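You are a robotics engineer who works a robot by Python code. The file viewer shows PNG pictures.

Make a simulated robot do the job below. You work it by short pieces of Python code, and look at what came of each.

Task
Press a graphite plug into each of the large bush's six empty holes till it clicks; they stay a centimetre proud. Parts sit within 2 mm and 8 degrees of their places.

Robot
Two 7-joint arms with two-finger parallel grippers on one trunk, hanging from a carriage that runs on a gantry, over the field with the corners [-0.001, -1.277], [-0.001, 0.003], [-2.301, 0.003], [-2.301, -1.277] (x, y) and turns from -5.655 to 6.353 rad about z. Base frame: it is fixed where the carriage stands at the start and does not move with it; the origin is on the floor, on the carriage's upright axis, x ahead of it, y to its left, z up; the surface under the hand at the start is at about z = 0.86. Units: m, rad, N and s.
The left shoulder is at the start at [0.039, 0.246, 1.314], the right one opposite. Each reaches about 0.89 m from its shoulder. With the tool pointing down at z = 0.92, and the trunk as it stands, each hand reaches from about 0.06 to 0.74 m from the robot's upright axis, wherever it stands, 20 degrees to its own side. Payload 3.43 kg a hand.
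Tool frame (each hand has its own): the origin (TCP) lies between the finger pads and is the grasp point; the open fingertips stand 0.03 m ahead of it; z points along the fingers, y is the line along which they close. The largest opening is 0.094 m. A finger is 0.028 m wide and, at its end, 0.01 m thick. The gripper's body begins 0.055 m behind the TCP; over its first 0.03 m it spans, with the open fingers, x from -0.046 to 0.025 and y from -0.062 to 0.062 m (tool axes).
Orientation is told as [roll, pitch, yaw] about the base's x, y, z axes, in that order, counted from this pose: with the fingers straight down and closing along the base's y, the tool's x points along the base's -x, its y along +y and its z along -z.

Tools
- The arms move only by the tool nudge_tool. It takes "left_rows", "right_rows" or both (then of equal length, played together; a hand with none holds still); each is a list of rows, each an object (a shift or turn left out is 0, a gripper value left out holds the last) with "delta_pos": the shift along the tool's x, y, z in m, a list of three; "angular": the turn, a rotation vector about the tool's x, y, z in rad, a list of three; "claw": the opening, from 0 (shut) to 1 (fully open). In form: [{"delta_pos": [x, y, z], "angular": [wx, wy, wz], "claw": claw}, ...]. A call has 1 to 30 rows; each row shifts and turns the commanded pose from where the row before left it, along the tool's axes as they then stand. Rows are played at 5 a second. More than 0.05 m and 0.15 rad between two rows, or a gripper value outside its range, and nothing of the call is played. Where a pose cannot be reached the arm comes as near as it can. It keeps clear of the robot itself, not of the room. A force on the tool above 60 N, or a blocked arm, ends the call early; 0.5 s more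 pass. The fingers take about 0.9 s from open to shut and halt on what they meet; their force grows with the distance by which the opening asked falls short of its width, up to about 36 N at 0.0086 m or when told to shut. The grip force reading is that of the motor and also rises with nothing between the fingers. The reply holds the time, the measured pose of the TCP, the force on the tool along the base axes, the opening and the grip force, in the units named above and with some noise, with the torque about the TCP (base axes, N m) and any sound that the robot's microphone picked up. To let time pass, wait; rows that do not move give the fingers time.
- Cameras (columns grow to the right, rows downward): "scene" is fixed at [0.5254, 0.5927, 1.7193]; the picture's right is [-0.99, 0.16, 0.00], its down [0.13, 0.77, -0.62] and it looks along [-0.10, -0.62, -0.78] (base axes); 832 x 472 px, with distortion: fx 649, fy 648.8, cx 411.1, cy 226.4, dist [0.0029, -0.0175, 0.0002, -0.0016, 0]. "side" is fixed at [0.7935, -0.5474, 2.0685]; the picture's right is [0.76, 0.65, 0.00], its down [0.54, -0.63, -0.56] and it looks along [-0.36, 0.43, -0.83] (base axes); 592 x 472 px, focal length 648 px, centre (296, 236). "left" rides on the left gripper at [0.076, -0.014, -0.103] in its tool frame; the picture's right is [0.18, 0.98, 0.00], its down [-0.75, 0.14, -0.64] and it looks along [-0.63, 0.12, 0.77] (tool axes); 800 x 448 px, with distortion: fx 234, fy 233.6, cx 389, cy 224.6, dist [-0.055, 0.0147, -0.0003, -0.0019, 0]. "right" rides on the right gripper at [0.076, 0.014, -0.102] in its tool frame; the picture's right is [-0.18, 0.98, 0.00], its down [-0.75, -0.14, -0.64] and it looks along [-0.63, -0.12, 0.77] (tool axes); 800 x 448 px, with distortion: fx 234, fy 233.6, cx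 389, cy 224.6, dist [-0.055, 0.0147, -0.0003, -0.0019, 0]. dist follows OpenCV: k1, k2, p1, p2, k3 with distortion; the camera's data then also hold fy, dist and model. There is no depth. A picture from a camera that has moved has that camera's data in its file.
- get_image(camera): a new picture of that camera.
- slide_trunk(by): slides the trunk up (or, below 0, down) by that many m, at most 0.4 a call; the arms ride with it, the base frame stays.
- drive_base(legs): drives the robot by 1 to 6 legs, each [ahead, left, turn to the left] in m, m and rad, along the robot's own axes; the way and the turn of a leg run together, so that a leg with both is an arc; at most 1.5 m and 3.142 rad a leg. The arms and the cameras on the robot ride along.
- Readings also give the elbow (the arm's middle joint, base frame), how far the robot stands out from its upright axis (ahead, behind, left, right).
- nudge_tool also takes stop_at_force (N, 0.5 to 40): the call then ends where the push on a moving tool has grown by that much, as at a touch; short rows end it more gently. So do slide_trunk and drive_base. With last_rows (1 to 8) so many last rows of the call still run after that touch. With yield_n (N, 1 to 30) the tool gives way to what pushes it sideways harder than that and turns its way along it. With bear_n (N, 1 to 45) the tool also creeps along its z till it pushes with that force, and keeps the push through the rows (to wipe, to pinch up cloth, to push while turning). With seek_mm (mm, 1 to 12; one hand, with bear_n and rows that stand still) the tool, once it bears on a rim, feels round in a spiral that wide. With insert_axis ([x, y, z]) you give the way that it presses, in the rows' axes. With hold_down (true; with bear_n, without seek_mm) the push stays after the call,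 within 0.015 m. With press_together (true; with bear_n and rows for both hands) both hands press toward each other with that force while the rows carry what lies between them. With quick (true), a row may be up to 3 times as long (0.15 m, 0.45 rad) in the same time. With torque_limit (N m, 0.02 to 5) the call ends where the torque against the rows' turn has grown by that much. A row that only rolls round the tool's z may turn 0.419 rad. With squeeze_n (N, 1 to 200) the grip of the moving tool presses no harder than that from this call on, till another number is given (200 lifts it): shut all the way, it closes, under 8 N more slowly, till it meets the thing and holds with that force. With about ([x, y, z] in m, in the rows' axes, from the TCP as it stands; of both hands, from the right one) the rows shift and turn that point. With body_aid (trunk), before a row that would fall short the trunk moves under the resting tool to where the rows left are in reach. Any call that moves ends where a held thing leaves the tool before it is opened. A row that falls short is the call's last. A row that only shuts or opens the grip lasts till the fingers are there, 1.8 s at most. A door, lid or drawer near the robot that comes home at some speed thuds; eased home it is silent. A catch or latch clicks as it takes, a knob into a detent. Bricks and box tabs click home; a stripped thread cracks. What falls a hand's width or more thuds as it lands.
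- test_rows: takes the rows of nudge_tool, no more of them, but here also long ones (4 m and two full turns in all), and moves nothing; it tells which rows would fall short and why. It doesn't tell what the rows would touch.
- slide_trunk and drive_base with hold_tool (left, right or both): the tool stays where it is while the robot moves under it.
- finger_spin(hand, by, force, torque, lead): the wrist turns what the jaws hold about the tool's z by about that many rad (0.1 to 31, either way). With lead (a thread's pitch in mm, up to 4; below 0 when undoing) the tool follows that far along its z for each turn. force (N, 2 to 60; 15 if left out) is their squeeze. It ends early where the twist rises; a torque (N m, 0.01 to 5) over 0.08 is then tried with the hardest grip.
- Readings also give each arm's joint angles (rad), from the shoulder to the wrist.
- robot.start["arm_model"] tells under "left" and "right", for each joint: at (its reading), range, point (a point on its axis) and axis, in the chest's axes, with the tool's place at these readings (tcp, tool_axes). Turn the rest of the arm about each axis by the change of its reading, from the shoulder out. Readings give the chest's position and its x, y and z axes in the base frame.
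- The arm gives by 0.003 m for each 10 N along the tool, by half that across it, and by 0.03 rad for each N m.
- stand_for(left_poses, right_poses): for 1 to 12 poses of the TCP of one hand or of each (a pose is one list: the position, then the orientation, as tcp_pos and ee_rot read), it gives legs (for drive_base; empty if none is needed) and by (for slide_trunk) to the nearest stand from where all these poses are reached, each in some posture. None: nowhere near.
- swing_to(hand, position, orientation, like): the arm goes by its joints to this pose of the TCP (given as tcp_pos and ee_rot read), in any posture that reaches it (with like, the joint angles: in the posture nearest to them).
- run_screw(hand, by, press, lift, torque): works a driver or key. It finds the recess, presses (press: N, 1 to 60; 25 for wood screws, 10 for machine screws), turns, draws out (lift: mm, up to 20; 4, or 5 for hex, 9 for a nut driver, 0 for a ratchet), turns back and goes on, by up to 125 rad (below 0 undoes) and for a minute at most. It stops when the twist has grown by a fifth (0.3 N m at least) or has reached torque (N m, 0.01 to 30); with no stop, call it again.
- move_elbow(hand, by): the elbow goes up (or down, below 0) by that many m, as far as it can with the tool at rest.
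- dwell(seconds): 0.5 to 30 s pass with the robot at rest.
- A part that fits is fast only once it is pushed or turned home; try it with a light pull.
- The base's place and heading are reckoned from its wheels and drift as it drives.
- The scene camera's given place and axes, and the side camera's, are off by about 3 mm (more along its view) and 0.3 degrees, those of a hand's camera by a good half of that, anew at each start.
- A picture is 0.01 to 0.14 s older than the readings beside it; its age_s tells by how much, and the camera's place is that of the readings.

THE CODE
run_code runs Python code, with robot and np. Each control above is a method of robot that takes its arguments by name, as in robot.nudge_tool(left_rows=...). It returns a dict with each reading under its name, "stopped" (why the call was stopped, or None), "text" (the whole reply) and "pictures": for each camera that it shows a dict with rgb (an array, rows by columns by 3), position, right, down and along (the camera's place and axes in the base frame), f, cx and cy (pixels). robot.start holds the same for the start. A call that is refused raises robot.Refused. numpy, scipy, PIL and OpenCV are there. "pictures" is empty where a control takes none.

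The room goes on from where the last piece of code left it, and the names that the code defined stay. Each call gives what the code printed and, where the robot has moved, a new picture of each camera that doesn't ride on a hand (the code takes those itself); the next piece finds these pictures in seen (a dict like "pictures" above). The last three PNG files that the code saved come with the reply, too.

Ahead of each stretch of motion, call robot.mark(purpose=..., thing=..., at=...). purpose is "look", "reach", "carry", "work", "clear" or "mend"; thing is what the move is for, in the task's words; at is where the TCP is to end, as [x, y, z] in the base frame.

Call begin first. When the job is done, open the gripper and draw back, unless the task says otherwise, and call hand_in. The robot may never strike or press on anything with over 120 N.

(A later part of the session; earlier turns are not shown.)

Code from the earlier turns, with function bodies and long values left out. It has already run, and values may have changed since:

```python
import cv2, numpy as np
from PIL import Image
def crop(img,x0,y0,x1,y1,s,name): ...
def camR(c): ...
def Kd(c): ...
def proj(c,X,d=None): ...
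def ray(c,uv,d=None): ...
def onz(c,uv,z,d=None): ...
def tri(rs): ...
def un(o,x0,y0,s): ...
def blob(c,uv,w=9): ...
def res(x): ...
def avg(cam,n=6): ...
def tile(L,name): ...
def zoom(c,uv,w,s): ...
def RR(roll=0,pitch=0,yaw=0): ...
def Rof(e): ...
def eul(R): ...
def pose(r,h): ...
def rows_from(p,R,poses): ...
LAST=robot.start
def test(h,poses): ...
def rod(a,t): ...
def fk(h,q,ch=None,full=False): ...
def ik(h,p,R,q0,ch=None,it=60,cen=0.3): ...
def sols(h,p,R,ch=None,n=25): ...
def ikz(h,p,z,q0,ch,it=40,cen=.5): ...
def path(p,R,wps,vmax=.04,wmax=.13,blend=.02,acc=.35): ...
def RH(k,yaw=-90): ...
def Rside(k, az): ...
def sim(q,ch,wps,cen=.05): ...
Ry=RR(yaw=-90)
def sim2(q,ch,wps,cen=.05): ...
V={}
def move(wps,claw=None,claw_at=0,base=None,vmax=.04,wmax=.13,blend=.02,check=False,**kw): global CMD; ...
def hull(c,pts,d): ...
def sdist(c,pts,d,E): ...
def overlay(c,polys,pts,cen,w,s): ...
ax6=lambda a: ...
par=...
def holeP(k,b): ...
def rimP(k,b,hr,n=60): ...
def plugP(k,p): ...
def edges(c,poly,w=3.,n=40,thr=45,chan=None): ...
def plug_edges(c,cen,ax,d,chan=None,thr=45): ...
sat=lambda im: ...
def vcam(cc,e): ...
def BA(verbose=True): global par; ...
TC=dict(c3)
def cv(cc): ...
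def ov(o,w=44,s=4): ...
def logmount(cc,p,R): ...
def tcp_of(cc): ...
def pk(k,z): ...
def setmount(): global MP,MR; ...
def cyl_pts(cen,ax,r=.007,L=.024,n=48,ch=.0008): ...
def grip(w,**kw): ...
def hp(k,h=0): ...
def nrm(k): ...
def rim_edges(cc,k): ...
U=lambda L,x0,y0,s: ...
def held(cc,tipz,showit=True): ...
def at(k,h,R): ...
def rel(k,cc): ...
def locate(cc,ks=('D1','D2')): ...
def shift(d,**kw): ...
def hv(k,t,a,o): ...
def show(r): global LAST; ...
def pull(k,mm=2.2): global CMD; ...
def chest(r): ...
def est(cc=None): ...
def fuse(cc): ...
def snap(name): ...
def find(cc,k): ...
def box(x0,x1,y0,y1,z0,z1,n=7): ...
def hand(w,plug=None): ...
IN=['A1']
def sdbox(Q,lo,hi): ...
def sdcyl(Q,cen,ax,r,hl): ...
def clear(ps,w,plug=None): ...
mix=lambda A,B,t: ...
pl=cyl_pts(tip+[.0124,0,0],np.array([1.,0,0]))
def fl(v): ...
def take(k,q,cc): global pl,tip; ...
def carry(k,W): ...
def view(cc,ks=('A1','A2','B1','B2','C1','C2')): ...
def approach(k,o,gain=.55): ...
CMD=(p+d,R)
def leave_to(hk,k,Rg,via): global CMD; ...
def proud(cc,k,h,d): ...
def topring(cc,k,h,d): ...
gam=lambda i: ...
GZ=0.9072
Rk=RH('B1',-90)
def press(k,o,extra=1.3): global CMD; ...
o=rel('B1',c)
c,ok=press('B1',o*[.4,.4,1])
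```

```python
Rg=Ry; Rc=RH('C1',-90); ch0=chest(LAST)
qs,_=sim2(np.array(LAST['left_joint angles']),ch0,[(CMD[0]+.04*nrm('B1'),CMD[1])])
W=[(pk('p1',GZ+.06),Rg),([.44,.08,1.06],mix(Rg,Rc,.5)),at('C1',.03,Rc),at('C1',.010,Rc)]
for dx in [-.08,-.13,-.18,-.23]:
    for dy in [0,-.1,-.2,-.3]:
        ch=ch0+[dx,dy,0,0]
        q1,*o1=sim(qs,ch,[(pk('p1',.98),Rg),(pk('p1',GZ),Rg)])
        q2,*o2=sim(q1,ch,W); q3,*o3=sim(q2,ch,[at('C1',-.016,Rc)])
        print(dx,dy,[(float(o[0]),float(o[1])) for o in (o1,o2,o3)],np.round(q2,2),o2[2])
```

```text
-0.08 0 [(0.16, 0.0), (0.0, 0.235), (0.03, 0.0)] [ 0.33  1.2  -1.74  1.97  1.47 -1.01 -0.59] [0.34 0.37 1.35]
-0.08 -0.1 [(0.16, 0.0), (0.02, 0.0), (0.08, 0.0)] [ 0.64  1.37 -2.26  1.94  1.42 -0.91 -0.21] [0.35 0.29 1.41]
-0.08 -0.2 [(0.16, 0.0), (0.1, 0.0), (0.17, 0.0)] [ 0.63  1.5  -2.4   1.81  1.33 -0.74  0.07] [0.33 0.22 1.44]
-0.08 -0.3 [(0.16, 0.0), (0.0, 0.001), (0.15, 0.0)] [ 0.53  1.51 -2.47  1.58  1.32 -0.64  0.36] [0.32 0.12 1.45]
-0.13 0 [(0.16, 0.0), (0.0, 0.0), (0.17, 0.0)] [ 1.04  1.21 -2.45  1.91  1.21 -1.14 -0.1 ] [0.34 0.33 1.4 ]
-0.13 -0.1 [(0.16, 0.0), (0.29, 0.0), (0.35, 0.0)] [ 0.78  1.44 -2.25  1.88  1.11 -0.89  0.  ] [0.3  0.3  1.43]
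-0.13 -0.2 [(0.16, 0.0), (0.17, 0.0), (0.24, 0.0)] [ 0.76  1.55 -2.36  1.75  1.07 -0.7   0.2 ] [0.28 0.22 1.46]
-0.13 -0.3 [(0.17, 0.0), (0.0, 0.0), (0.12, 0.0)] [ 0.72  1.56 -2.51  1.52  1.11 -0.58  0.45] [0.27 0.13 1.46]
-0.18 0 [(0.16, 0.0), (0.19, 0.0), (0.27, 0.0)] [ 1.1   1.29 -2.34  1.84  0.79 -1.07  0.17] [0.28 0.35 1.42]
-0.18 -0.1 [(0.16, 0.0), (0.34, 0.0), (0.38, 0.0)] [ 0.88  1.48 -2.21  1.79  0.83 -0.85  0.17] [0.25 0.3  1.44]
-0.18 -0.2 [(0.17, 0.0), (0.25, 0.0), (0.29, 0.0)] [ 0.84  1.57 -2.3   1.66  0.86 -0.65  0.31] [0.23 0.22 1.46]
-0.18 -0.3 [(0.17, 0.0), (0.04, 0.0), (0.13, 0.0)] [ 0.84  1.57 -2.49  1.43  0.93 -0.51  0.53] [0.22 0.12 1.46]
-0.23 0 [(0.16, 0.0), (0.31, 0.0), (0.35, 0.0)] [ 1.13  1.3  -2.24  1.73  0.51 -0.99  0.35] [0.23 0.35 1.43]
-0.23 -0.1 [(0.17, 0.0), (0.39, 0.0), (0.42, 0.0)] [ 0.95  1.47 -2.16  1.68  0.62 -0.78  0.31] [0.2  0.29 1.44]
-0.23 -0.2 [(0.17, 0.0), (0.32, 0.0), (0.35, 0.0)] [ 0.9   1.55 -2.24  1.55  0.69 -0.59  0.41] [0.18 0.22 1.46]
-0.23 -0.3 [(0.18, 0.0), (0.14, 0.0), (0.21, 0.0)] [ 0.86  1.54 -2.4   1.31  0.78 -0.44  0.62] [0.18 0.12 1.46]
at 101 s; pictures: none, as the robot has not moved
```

```python
robot.mark(purpose='clear',thing='graphite plug',at=fl(CMD[0]+.04*nrm('B1')))
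grip(.028); IN.append('B1'); c=snap('oB1')
shift(.04*nrm('B1'),vmax=.03)
robot.mark(purpose='reach',thing='graphite plug',at=fl(pk('p1',GZ)))
r=show(robot.drive_base(legs=[[-.054,-.201,0]])); print(r['chest position'],r['robot x, y, heading'])
c=snap('d1'); CMD=tcp_of(c); q=find(c,'p1'); Image.fromarray(c['rgb']).save('b.png')
pre=[(pk('p1',.985),Ry),(pk('p1',GZ+.018),Ry)]
test('left',pre+W+[at('C1',-.02,Rc)])
if r['stopped'] is None and q is not None:
    move(pre,blend=.015,check=True)
    c=snap('vp1'); q=find(c,'p1'); Image.fromarray(c['rgb']).save('a.png')
```

```text
t 102.5 stop None p [0.5278, 0.18, 1.0662] e [ 29.97   0.29 -89.78] F [0.4, 0.1, 0.2] T [0.01, -0.02, 0.0] w 0.0282 0.1 q [1.274, 1.662, -2.112, 2.238, -0.471, -0.895, 0.852]
   >> ['left_mean force: [-0.12, -0.11, 0.03]']
   tcp [0.5279 0.18   1.0661] [ 30.0058   0.3157 -89.7321] cmd err mm [ 0.5291 -2.578   0.9764]
t 103.8 stop None p [0.5056, 0.1808, 1.1015] e [ 29.97   0.29 -89.78] F [-0.4, 0.1, -0.1] T [-0.03, -0.02, 0.01] w 0.0282 0.0 q [1.293, 1.758, -2.04, 2.368, -0.63, -0.923, 0.927]
   err mm [-1.6465 -1.8109  1.7844] deg [0.2864 0.0349 0.2176] []
t 105.7 stop None p [0.3344, 0.062, 1.1007] e [ 30.14   0.29 -89.55] F [0.5, 0.5, 0.3] T [0.0, 0.01, -0.02] w 0.0282 0.0 q [1.293, 1.758, -2.04, 2.368, -0.63, -0.923, 0.927]
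[-0.1724, -0.1215, 1.4929] [-0.173, -0.1258, -0.695]
   tcp [0.3338 0.0623 1.1011] [ 30.0689   0.333  -89.5854] cmd err mm [-173.4393 -120.342     1.4301]
   plug offset mm [1.6093 0.1962] rms 0.2 24
left every row is in reach
t 108.4 stop None p [0.3498, -0.1908, 0.9248] e [ -0.06   0.   -90.13] F [0.6, -0.3, -0.5] T [-0.03, -0.01, -0.02] w 0.0282 0.0 q [1.152, 0.695, -1.925, 1.398, -0.901, -0.211, 1.379]
   err mm [ 0.8011  0.6802 -0.4   ] deg [ 0.0001  0.0573 -0.1263] []
   tcp [ 0.35   -0.19    0.9253] [ -0.0827  -0.0224 -90.1184] cmd err mm [1.0317 1.4483 0.0864]
   plug offset mm [ 1.237  -0.7888] rms 0.12 40
at 108 s; pictures: scene, side, b.png, a.png
```

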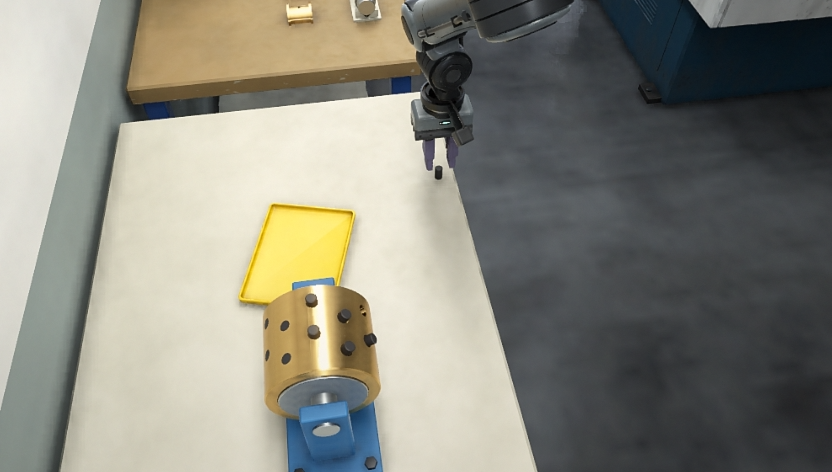

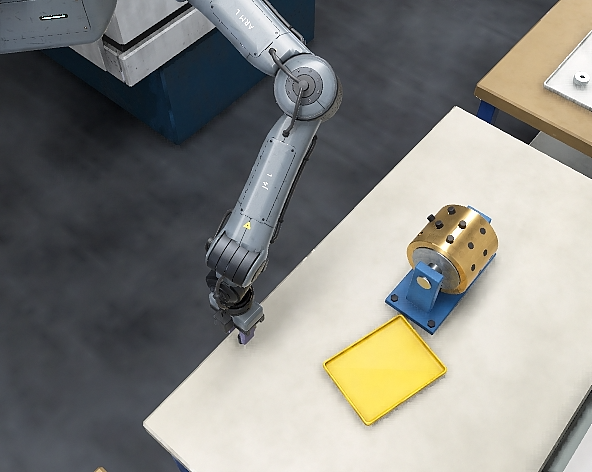

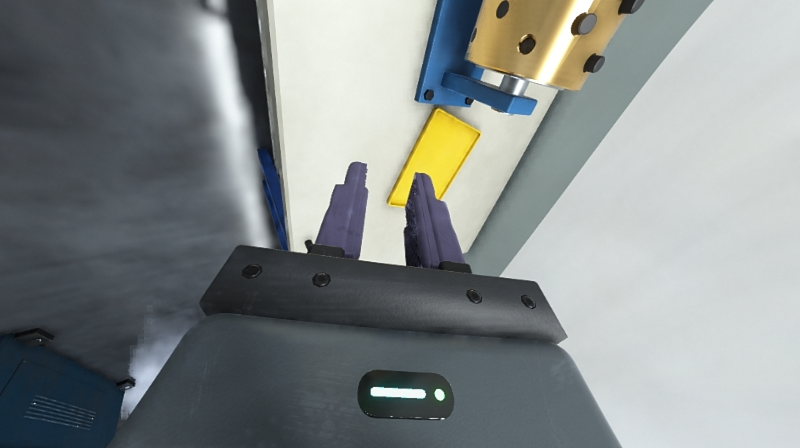

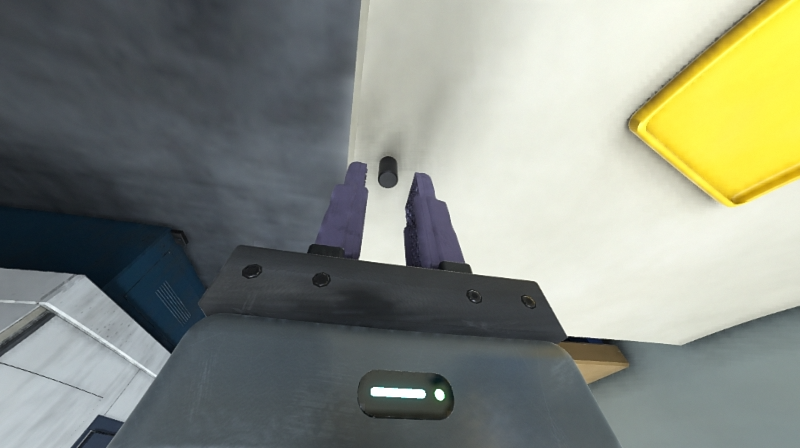

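```python
im=take('p1',q,c); tile([im],'a.png')
c,o=carry('C1',[(CMD[0]+[0,0,.06],Ry),([.43,.08,1.05],mix(Ry,Rc,.65)),at('C1',.033,Rc),at('C1',.010,Rc)])
tile([view(c)],'b.png')
```

```text
t 109.4 stop None p [0.3493, -0.1945, 0.9074] e [ -0.06   0.   -90.13] F [0.5, -0.2, -0.1] T [0.02, -0.03, 0.0] w 0.0282 0.1 q [1.119, 0.658, -1.927, 1.335, -0.873, -0.204, 1.36]
   err mm [ 0.0958 -0.7827  0.5864] deg [ 0.0001  0.0573 -0.1263] []
t 110.4 stop None p [0.3493, -0.1944, 0.9073] e [ -0.06   0.   -90.13] F [0.1, 1.1, -0.3] T [0.01, 0.01, 0.02] w 0.0122 36.1 q [1.119, 0.658, -1.927, 1.335, -0.873, -0.204, 1.36]
   >> ['left_mean force: [-0.1, 0.04, 0.08]']
   tcp [ 0.349  -0.1942  0.908 ] [ -0.0714  -0.0274 -90.1068] cmd err mm [-0.1978 -0.5028  1.198 ]
   held tip x,y mm [ 1.0204 -0.5156] tilt deg 1.0 25
   tip [ 0.001  -0.0005  0.0497]
   clear 14 {'tips': ('bush', 29.8, 13), 'fing': ('C2', 47.5, 13), 'body': ('C2', 104.0, 13), 'cam': ('C2', 133.7, 13), 'plug': ('bush', 10.4, 13)}
t 113.8 stop None p [0.4639, 0.1595, 1.0441] e [ 59.82  -0.11 -90.13] F [0.5, 0.0, -0.5] T [0.01, 0.02, 0.01] w 0.0122 36.6 q [0.929, 1.506, -2.299, 1.803, 0.871, -0.808, 0.176]
   err mm [-2.2413  0.9153  1.7484] deg [-0.1144  0.1833 -0.1264] []
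   tcp [0.4639 0.159  1.0439] [ 59.7738  -0.2218 -90.1165] cmd err mm [-2.2374  0.4298  1.5697]
   tip rel hole (tang,axial,out) mm [ 0.0493  0.2423 12.7216]
at 114 s; pictures: scene, side, a.png, b.png
```

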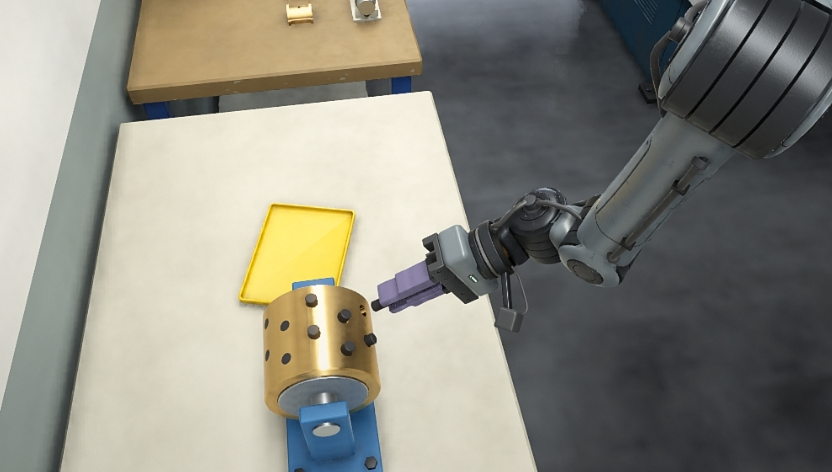

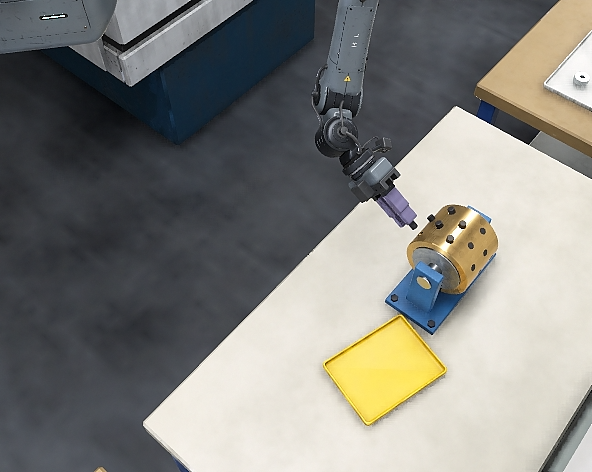

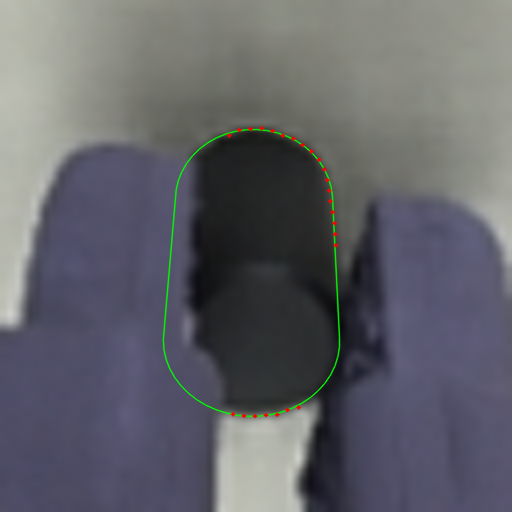

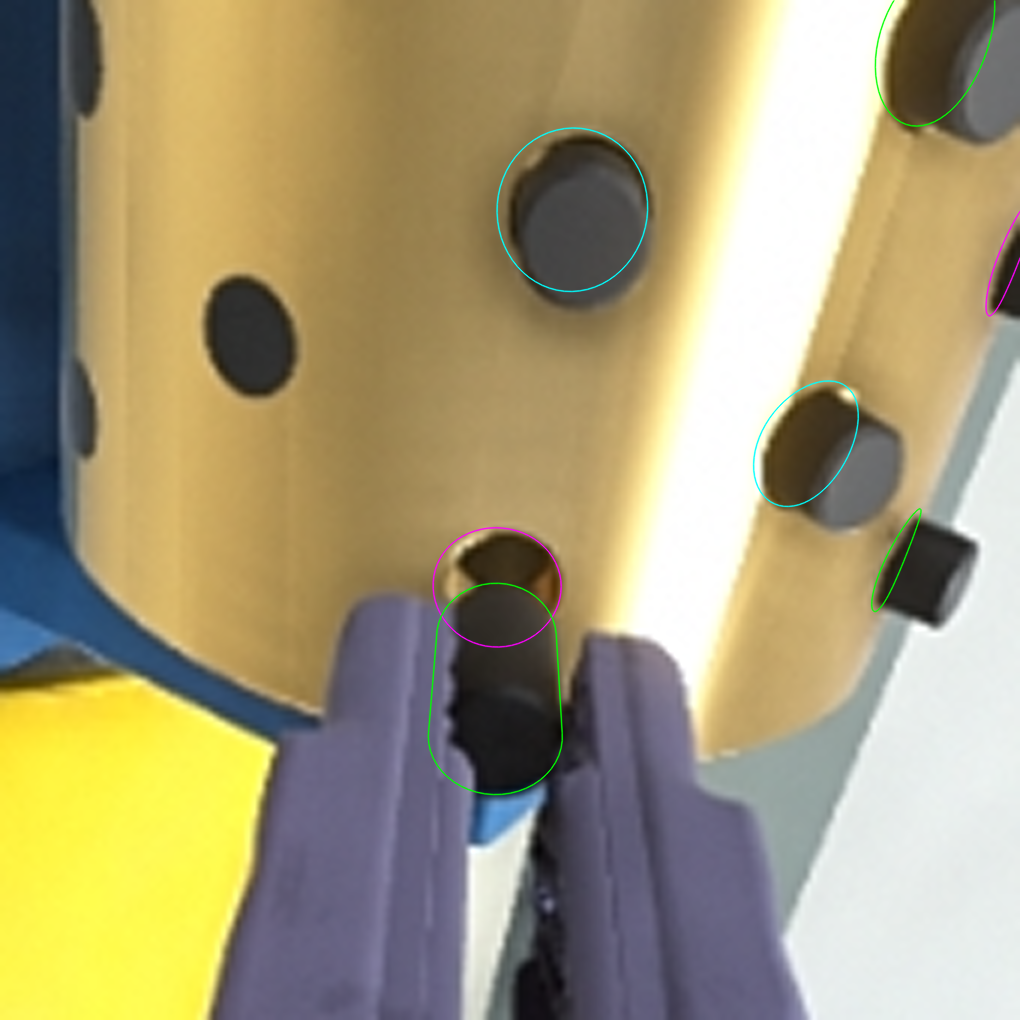

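```python
bias=np.array([-.4,.3,0])
c,o=approach('C1',o+bias,gain=1)
c,ok=press('C1',(o+bias)*[.6,.6,1],extra=1.4); print(ok); tile([view(c)],'b.png')
```

```text
t 114.7 stop None p [0.4747, 0.1561, 1.0394] e [ 59.7   -0.11 -90.13] F [0.8, 0.6, 0.0] T [0.02, -0.04, 0.03] w 0.0122 35.7 q [0.934, 1.492, -2.286, 1.772, 0.831, -0.805, 0.211]
   err mm [ 0.3865 -1.9344  1.3341] deg [-0.1143  0.2979 -0.1266] []
   tcp [0.4738 0.1564 1.0392] [ 59.715   -0.1841 -90.1232] cmd err mm [-0.4827 -1.6249  1.0983]
   tip rel hole (tang,axial,out) mm [ 0.8151 -2.3413  1.7428]
t 116.7 stop stopped in row 7 (left hand): the force on the tool changed by as much as was asked; the commanded pose now lies on the row's line, as far along as the tool got p [0.4799, 0.1592, 1.0357] e [ 60.16   0.   -90.18] F [0.4, 0.1, -0.1] T [0.0, 0.0, 0.02] w 0.0122 36.3 q [0.791, 1.484, -2.136, 1.744, 0.822, -0.798, 0.213]
   >> ["stopped in row 7 (left hand): the force on the tool changed by as much as was asked; the commanded pose now lies on the row's line, as far along as the tool got"]
   tcp [0.4792 0.1597 1.0355] [ 60.1454   0.0004 -90.1058] cmd err mm [ 4.9105  1.6194 -2.614 ]
   tip rel hole (tang,axial,out) mm [ 0.6539  1.0032 -4.7834]
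False
at 117 s; pictures: scene, side, b.png
```

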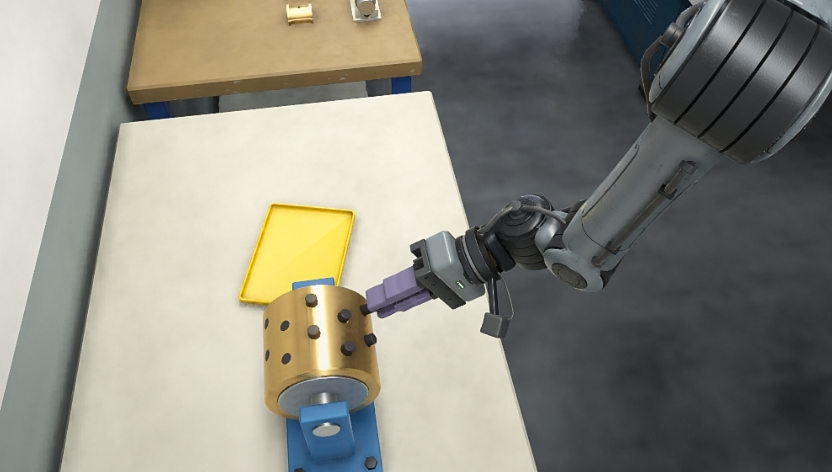

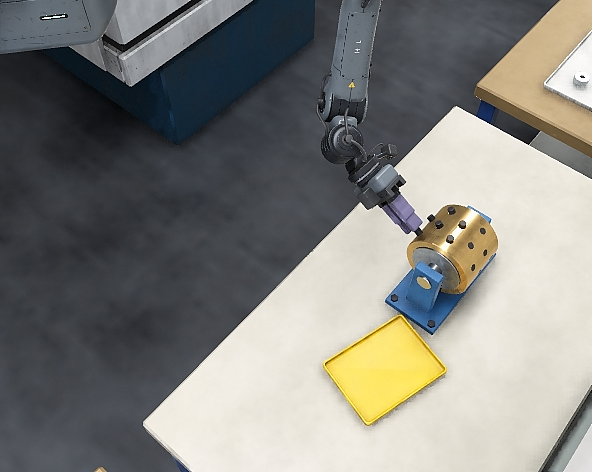

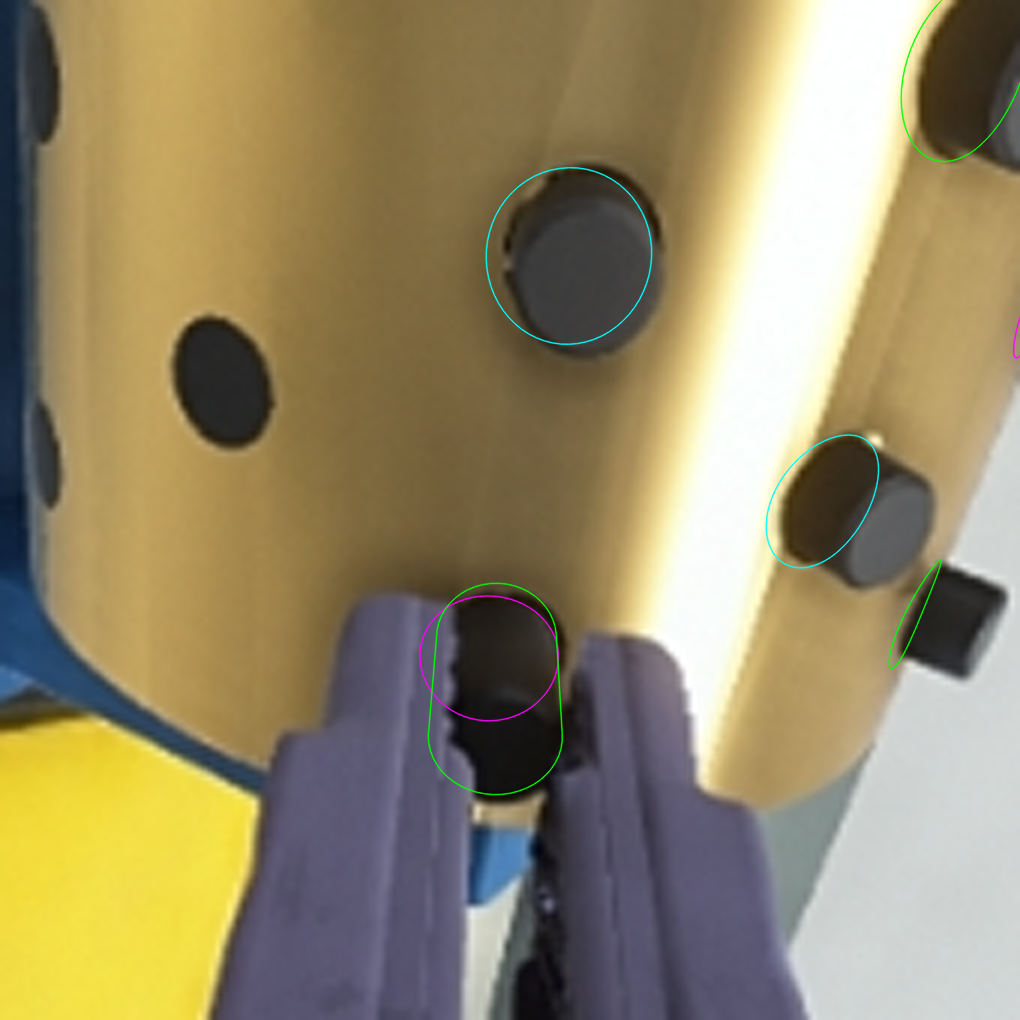

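```python
r=shift(hv('C1',0,0,-9),vmax=.002,stop_at_force=8)
c=snap('hC1d'); o=rel('C1',c); tile([view(c)],'b.png')
tile([gam(overlay(V[n],[hull(TC,pl,par['dleft'])[0]],[],np.array([388,180]),26,9)) for n in ['hC1','hC1c','hC1d']],'a.png')
```

```text
t 118.3 stop None p [0.4877, 0.1584, 1.032] e [ 60.16   0.   -90.18] F [-0.4, -0.1, 0.0] T [0.03, 0.01, 0.02] w 0.0122 35.9 q [0.796, 1.473, -2.126, 1.714, 0.785, -0.787, 0.244]
   err mm [ 0.67   -1.246   1.0276] deg [-0.0003 -0.1606 -0.1836] []
   tcp [0.4872 0.1588 1.0314] [ 60.0952   0.0153 -90.1236] cmd err mm [ 0.1622 -0.8126  0.4652]
   tip rel hole (tang,axial,out) mm [  1.0953   0.184  -13.6929]
at 118 s; pictures: scene, side, b.png, a.png
```

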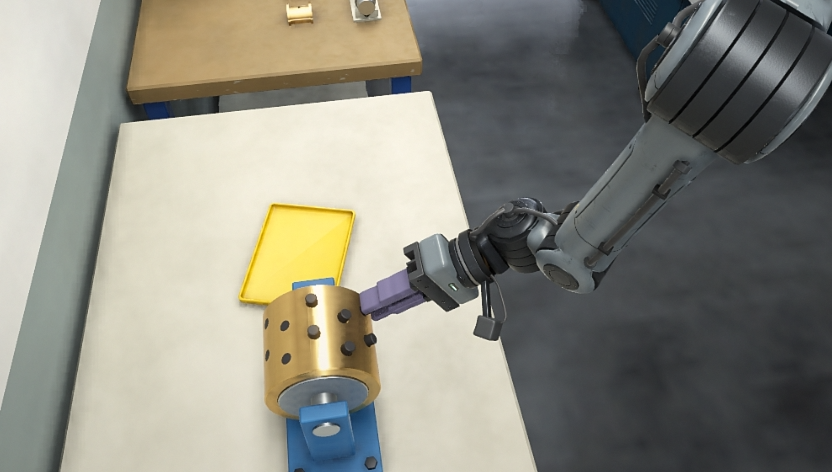

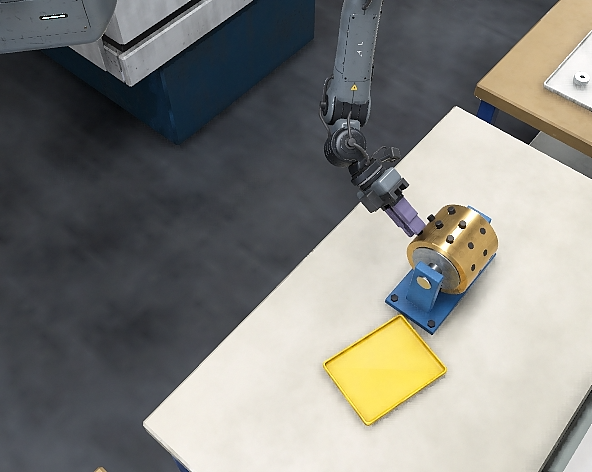

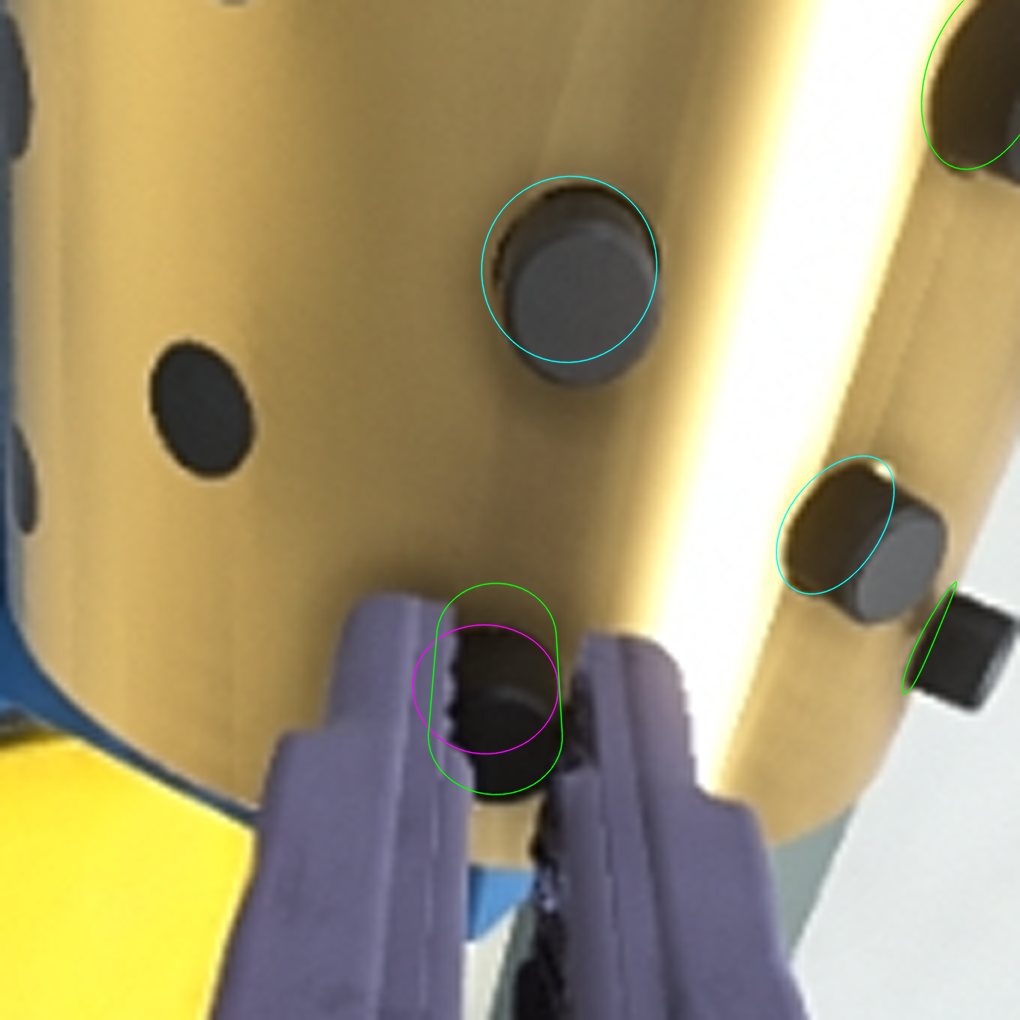

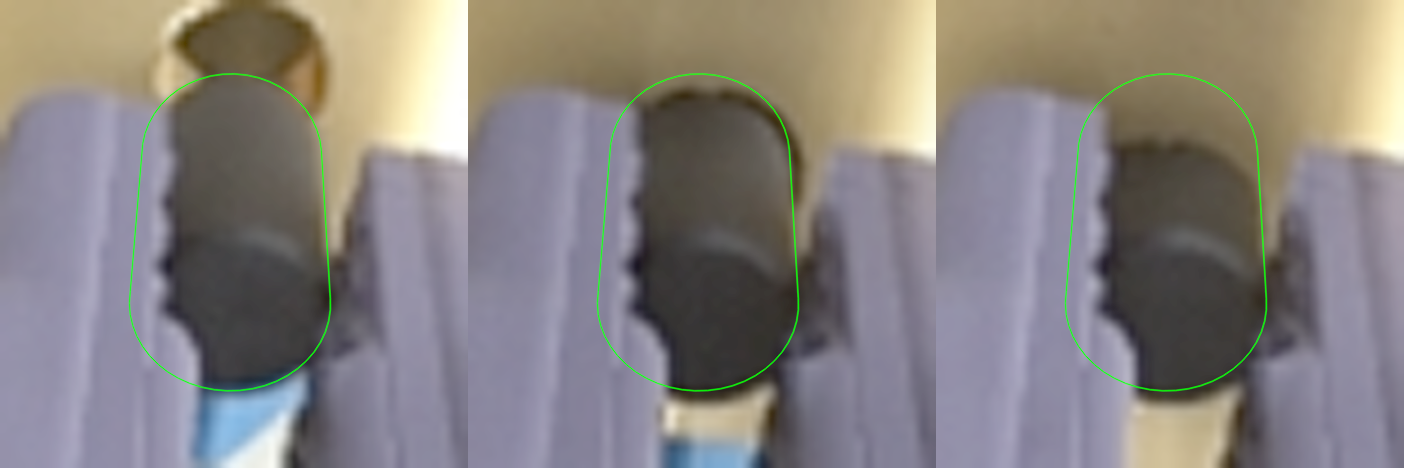

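```python
r=shift(hv('C1',0,0,-7),vmax=.0015,stop_at_force=22)
c=snap('hC1e'); o=rel('C1',c)
if 'snap' in r['text']:
    push=np.array(r['left_ft_force'])@nrm('C1'); f=pull('C1',max(0,push)*.3+1.4)
```

```text
t 120.0 stop None p [0.4918, 0.1594, 1.0285] e [ 60.28  -0.06 -90.07] F [-5.4, -0.9, 3.7] T [0.06, 0.0, 0.04] w 0.0122 36.1 q [0.792, 1.463, -2.121, 1.696, 0.775, -0.787, 0.258]
   >> ['heard: snap']
   err mm [-1.3013 -0.24    1.0116] deg [-0.0575 -0.2751 -0.0688] ['heard: snap']
   tcp [0.4908 0.1591 1.0287] [ 60.1797  -0.0104 -90.0114] cmd err mm [-2.288 -0.566  1.26 ]
   tip rel hole (tang,axial,out) mm [  0.6368   0.5008 -18.1712]
t 121.1 stop None p [0.4918, 0.1593, 1.0286] e [ 60.1    0.   -90.01] F [0.8, -0.4, 0.5] T [0.03, 0.04, 0.1] w 0.0122 35.7 q [0.792, 1.464, -2.119, 1.698, 0.773, -0.789, 0.258]
   >> ['left_mean force: [0.16, -0.47, 0.22]']
   pull force -0.0
at 121 s; pictures: scene, side
```

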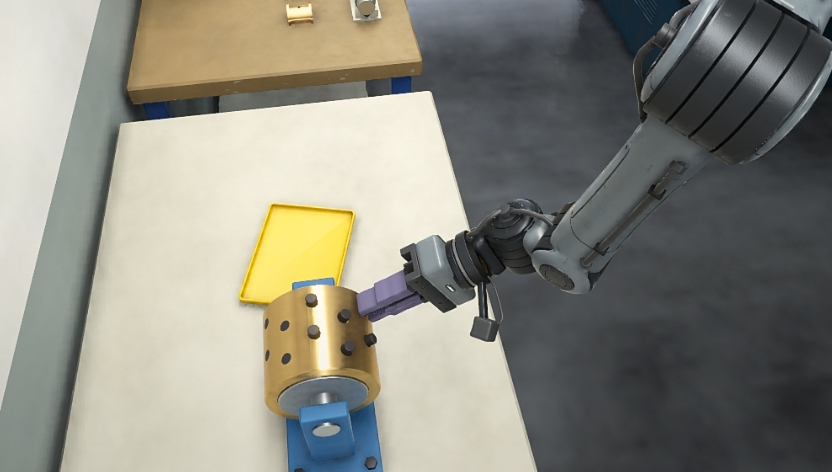

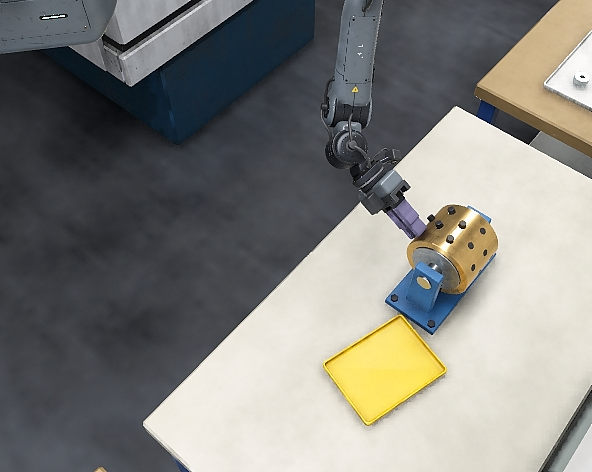

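```python
f=pull('C1',1.6); c=snap('hC1f'); o=rel('C1',c)
```

```text
t 122.2 stop None p [0.4918, 0.1593, 1.0287] e [ 59.93  -0.06 -89.95] F [4.0, -1.1, -4.7] T [0.01, 0.09, 0.07] w 0.0122 36.3 q [0.792, 1.466, -2.119, 1.7, 0.771, -0.787, 0.258]
   >> ['left_mean force: [4.8, -0.42, -4.46]']
   pull force -6.4
   tcp [0.4908 0.1593 1.0288] [ 59.9972   0.037  -89.9503] cmd err mm [ 2.0389 -0.3056 -1.1114]
   tip rel hole (tang,axial,out) mm [  0.5756   0.8318 -18.1436]
at 122 s; pictures: scene, side
```

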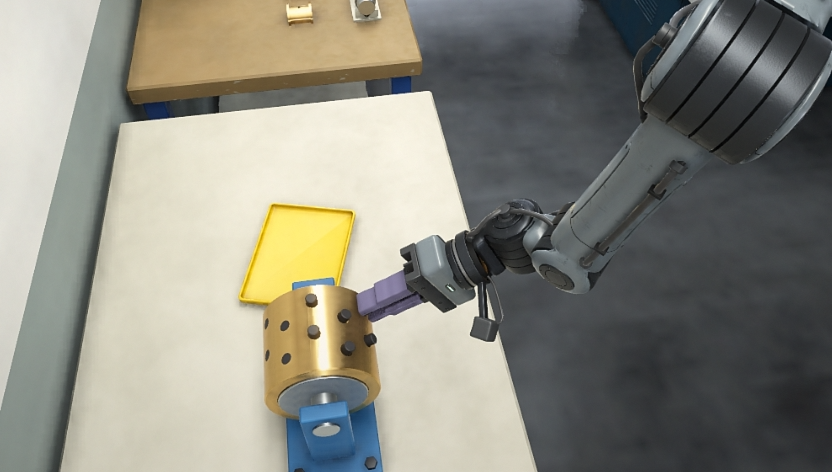

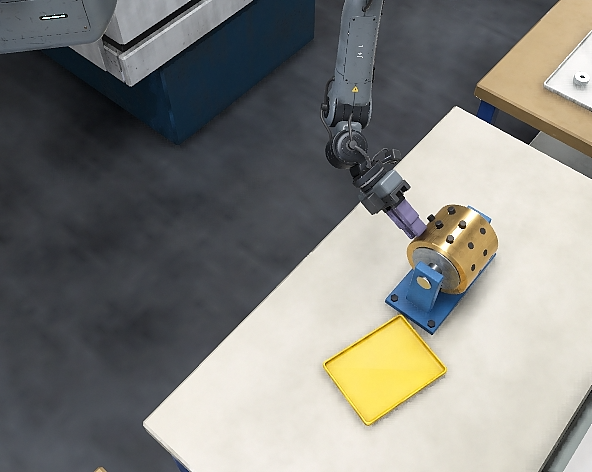

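```python
robot.mark(purpose='clear',thing='graphite plug',at=fl(CMD[0]+.11*nrm('C1')))
grip(.028); IN.append('C1'); c0=snap('oC1')
r=shift(.11*nrm('C1'),vmax=.035,claw=.094,claw_at=2,check=True)
c=snap('end'); S=avg('scene',1); D=avg('side',1)
KS=['A1','A2','B1','B2','C1','C2']
tile([gam(overlay(c,[proud(c,k,.010,par['dleft']) for k in KS],[],proj(c,hp('B1'),par['dleft'])[0]+[0,-8],50,10))],'a.png')
tile([overlay(cc,[proud(cc,k,.010,par['d'+cn]) for k in KS],[],proj(cc,(hp('B1')+hp('A2')+hp('C1'))/3,par['d'+cn])[0],w,s) for cn,cc,w,s in [('scene',S,48,8),('side',D,32,12)]],'b.png')
tile([gam(overlay(c0,[proud(c0,k,.010,par['dleft']) for k in KS],[],np.array([440,130]),100,5))],'c.png')
```

```text
t 123.4 stop None p [0.4898, 0.1578, 1.0277] e [ 59.93  -0.06 -89.95] F [-0.3, 0.6, -0.3] T [-0.01, -0.03, 0.0] w 0.0283 0.1 q [0.791, 1.464, -2.119, 1.702, 0.777, -0.789, 0.255]
   >> ['left_mean force: [0.53, -0.17, -0.17]']
   tcp [0.4894 0.1581 1.0286] [ 59.9929  -0.0438 -89.9994] cmd err mm [ 0.5647 -1.5449 -1.4053]
t 125.1 stop None p [0.3958, 0.1582, 1.0851] e [ 59.93   0.06 -89.84] F [-0.4, 0.2, -0.4] T [0.01, 0.03, 0.0] w 0.0941 0.2 q [0.681, 1.581, -2.187, 2.053, 1.22, -0.829, -0.148]
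   err mm [ 2.405  -1.5387  0.3943] deg [0.0572 0.0687 0.1603] []
   tcp [0.395  0.1582 1.0857] [ 59.9929   0.0181 -89.877 ] cmd err mm [ 1.586  -1.5104  1.0104]
at 125 s; pictures: scene, side, a.png, b.png, c.png
```

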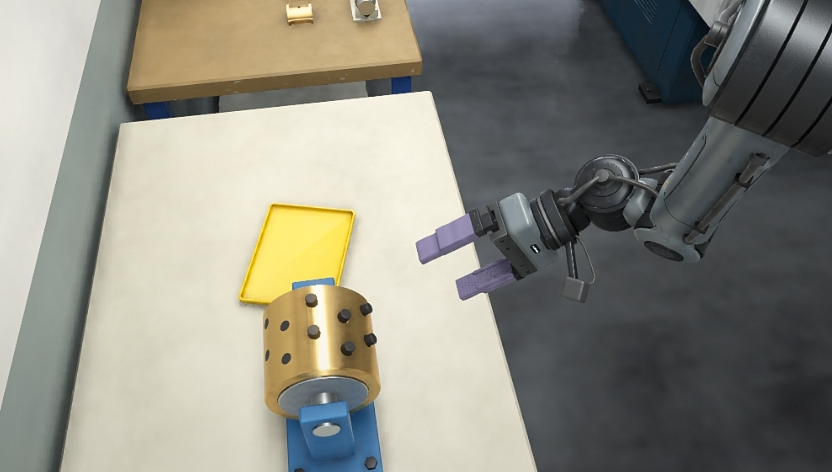

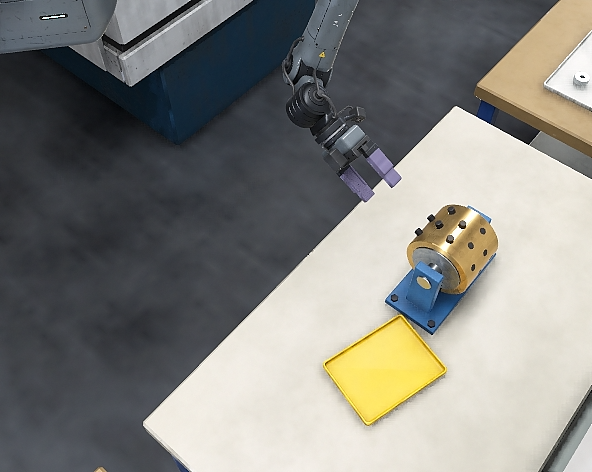

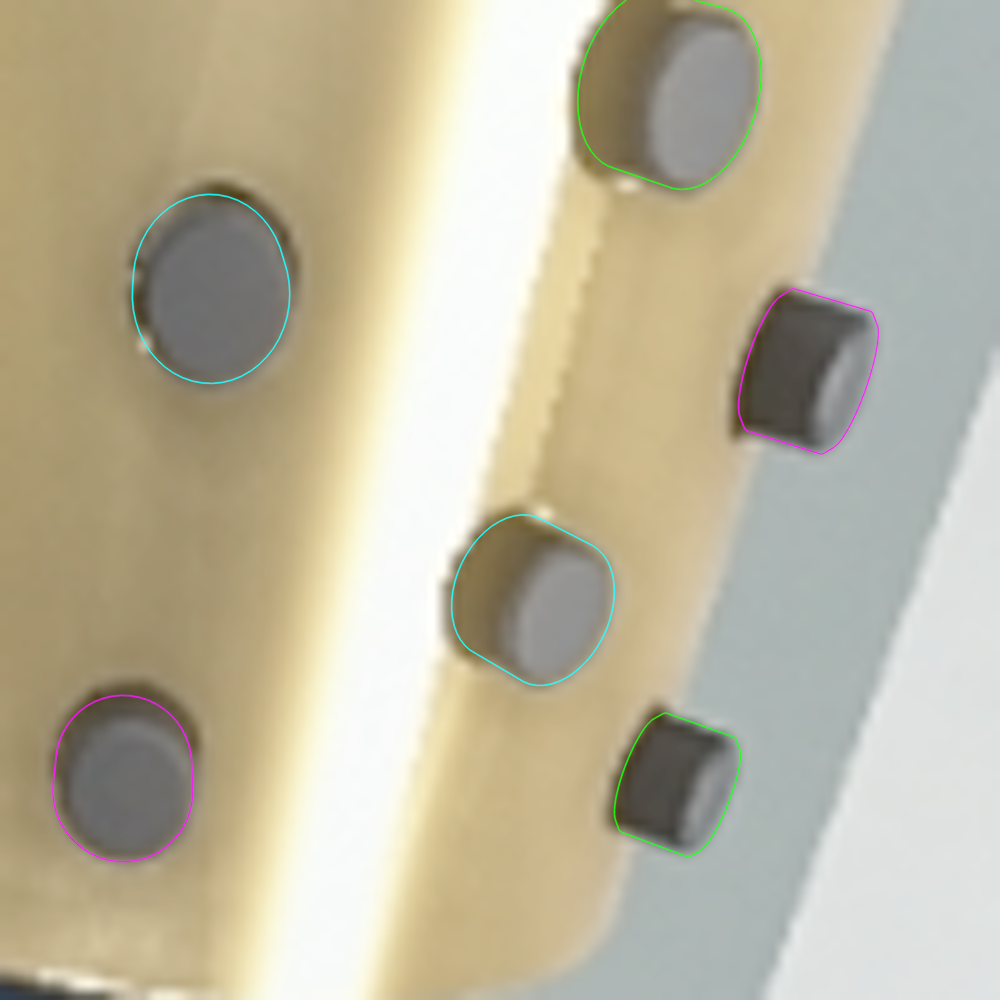

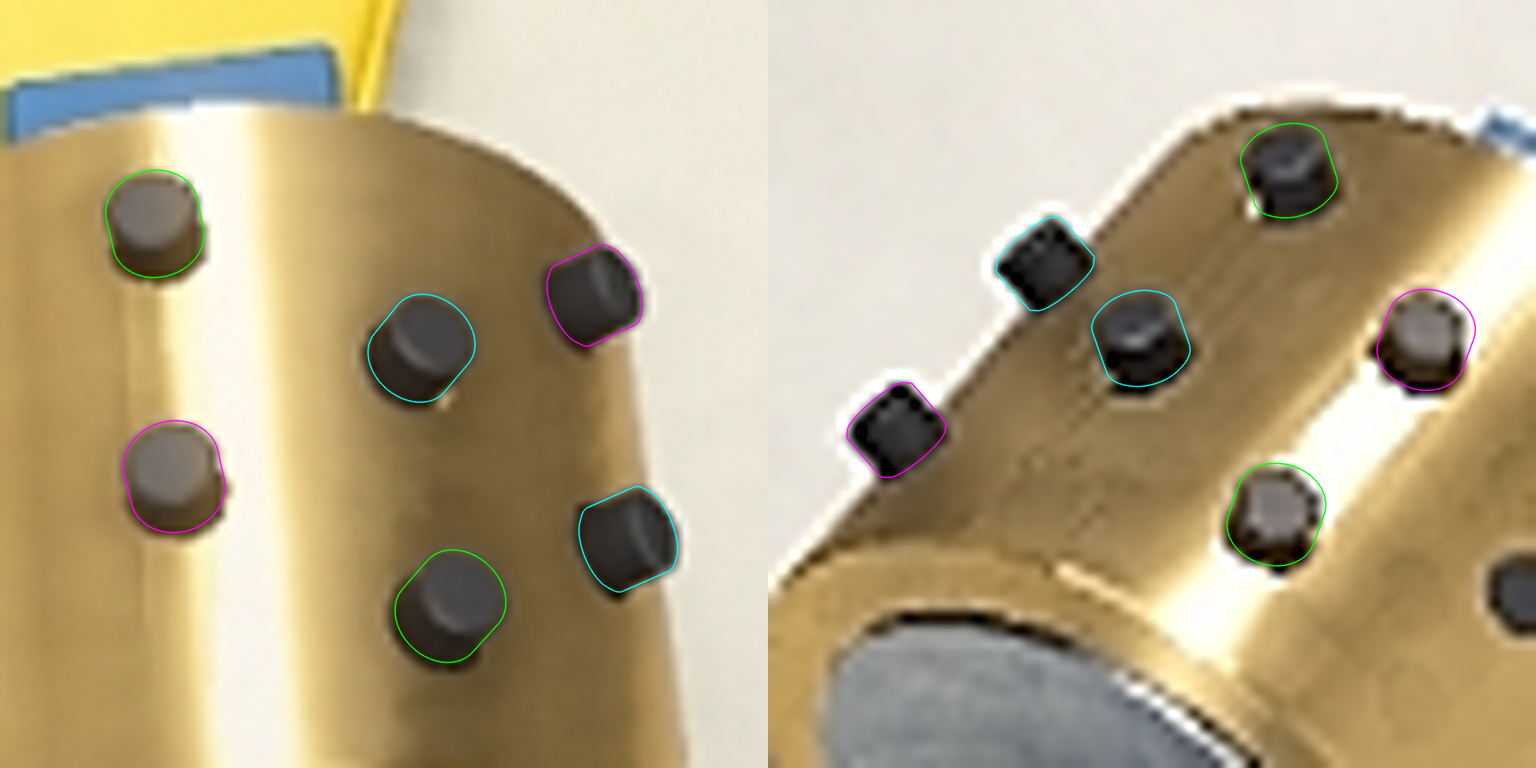

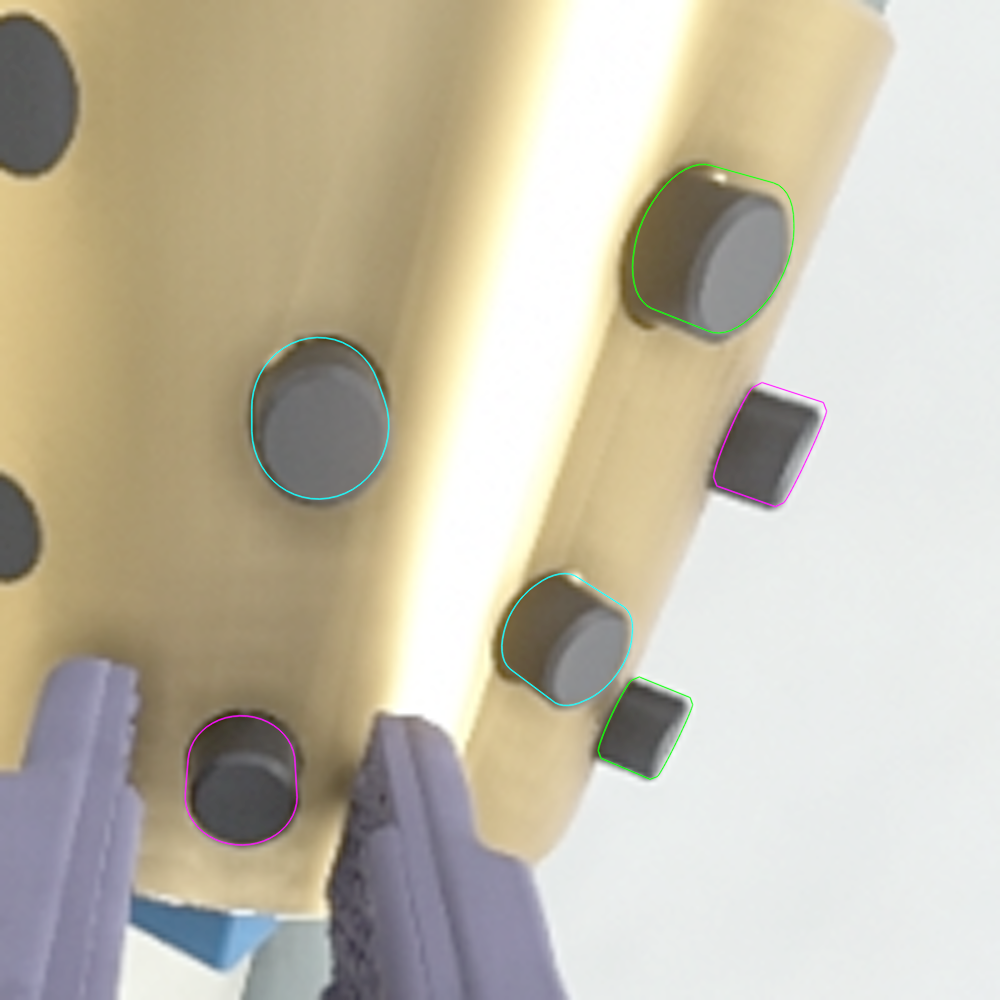

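Request:
hand_in()

```text
Handed in.
```

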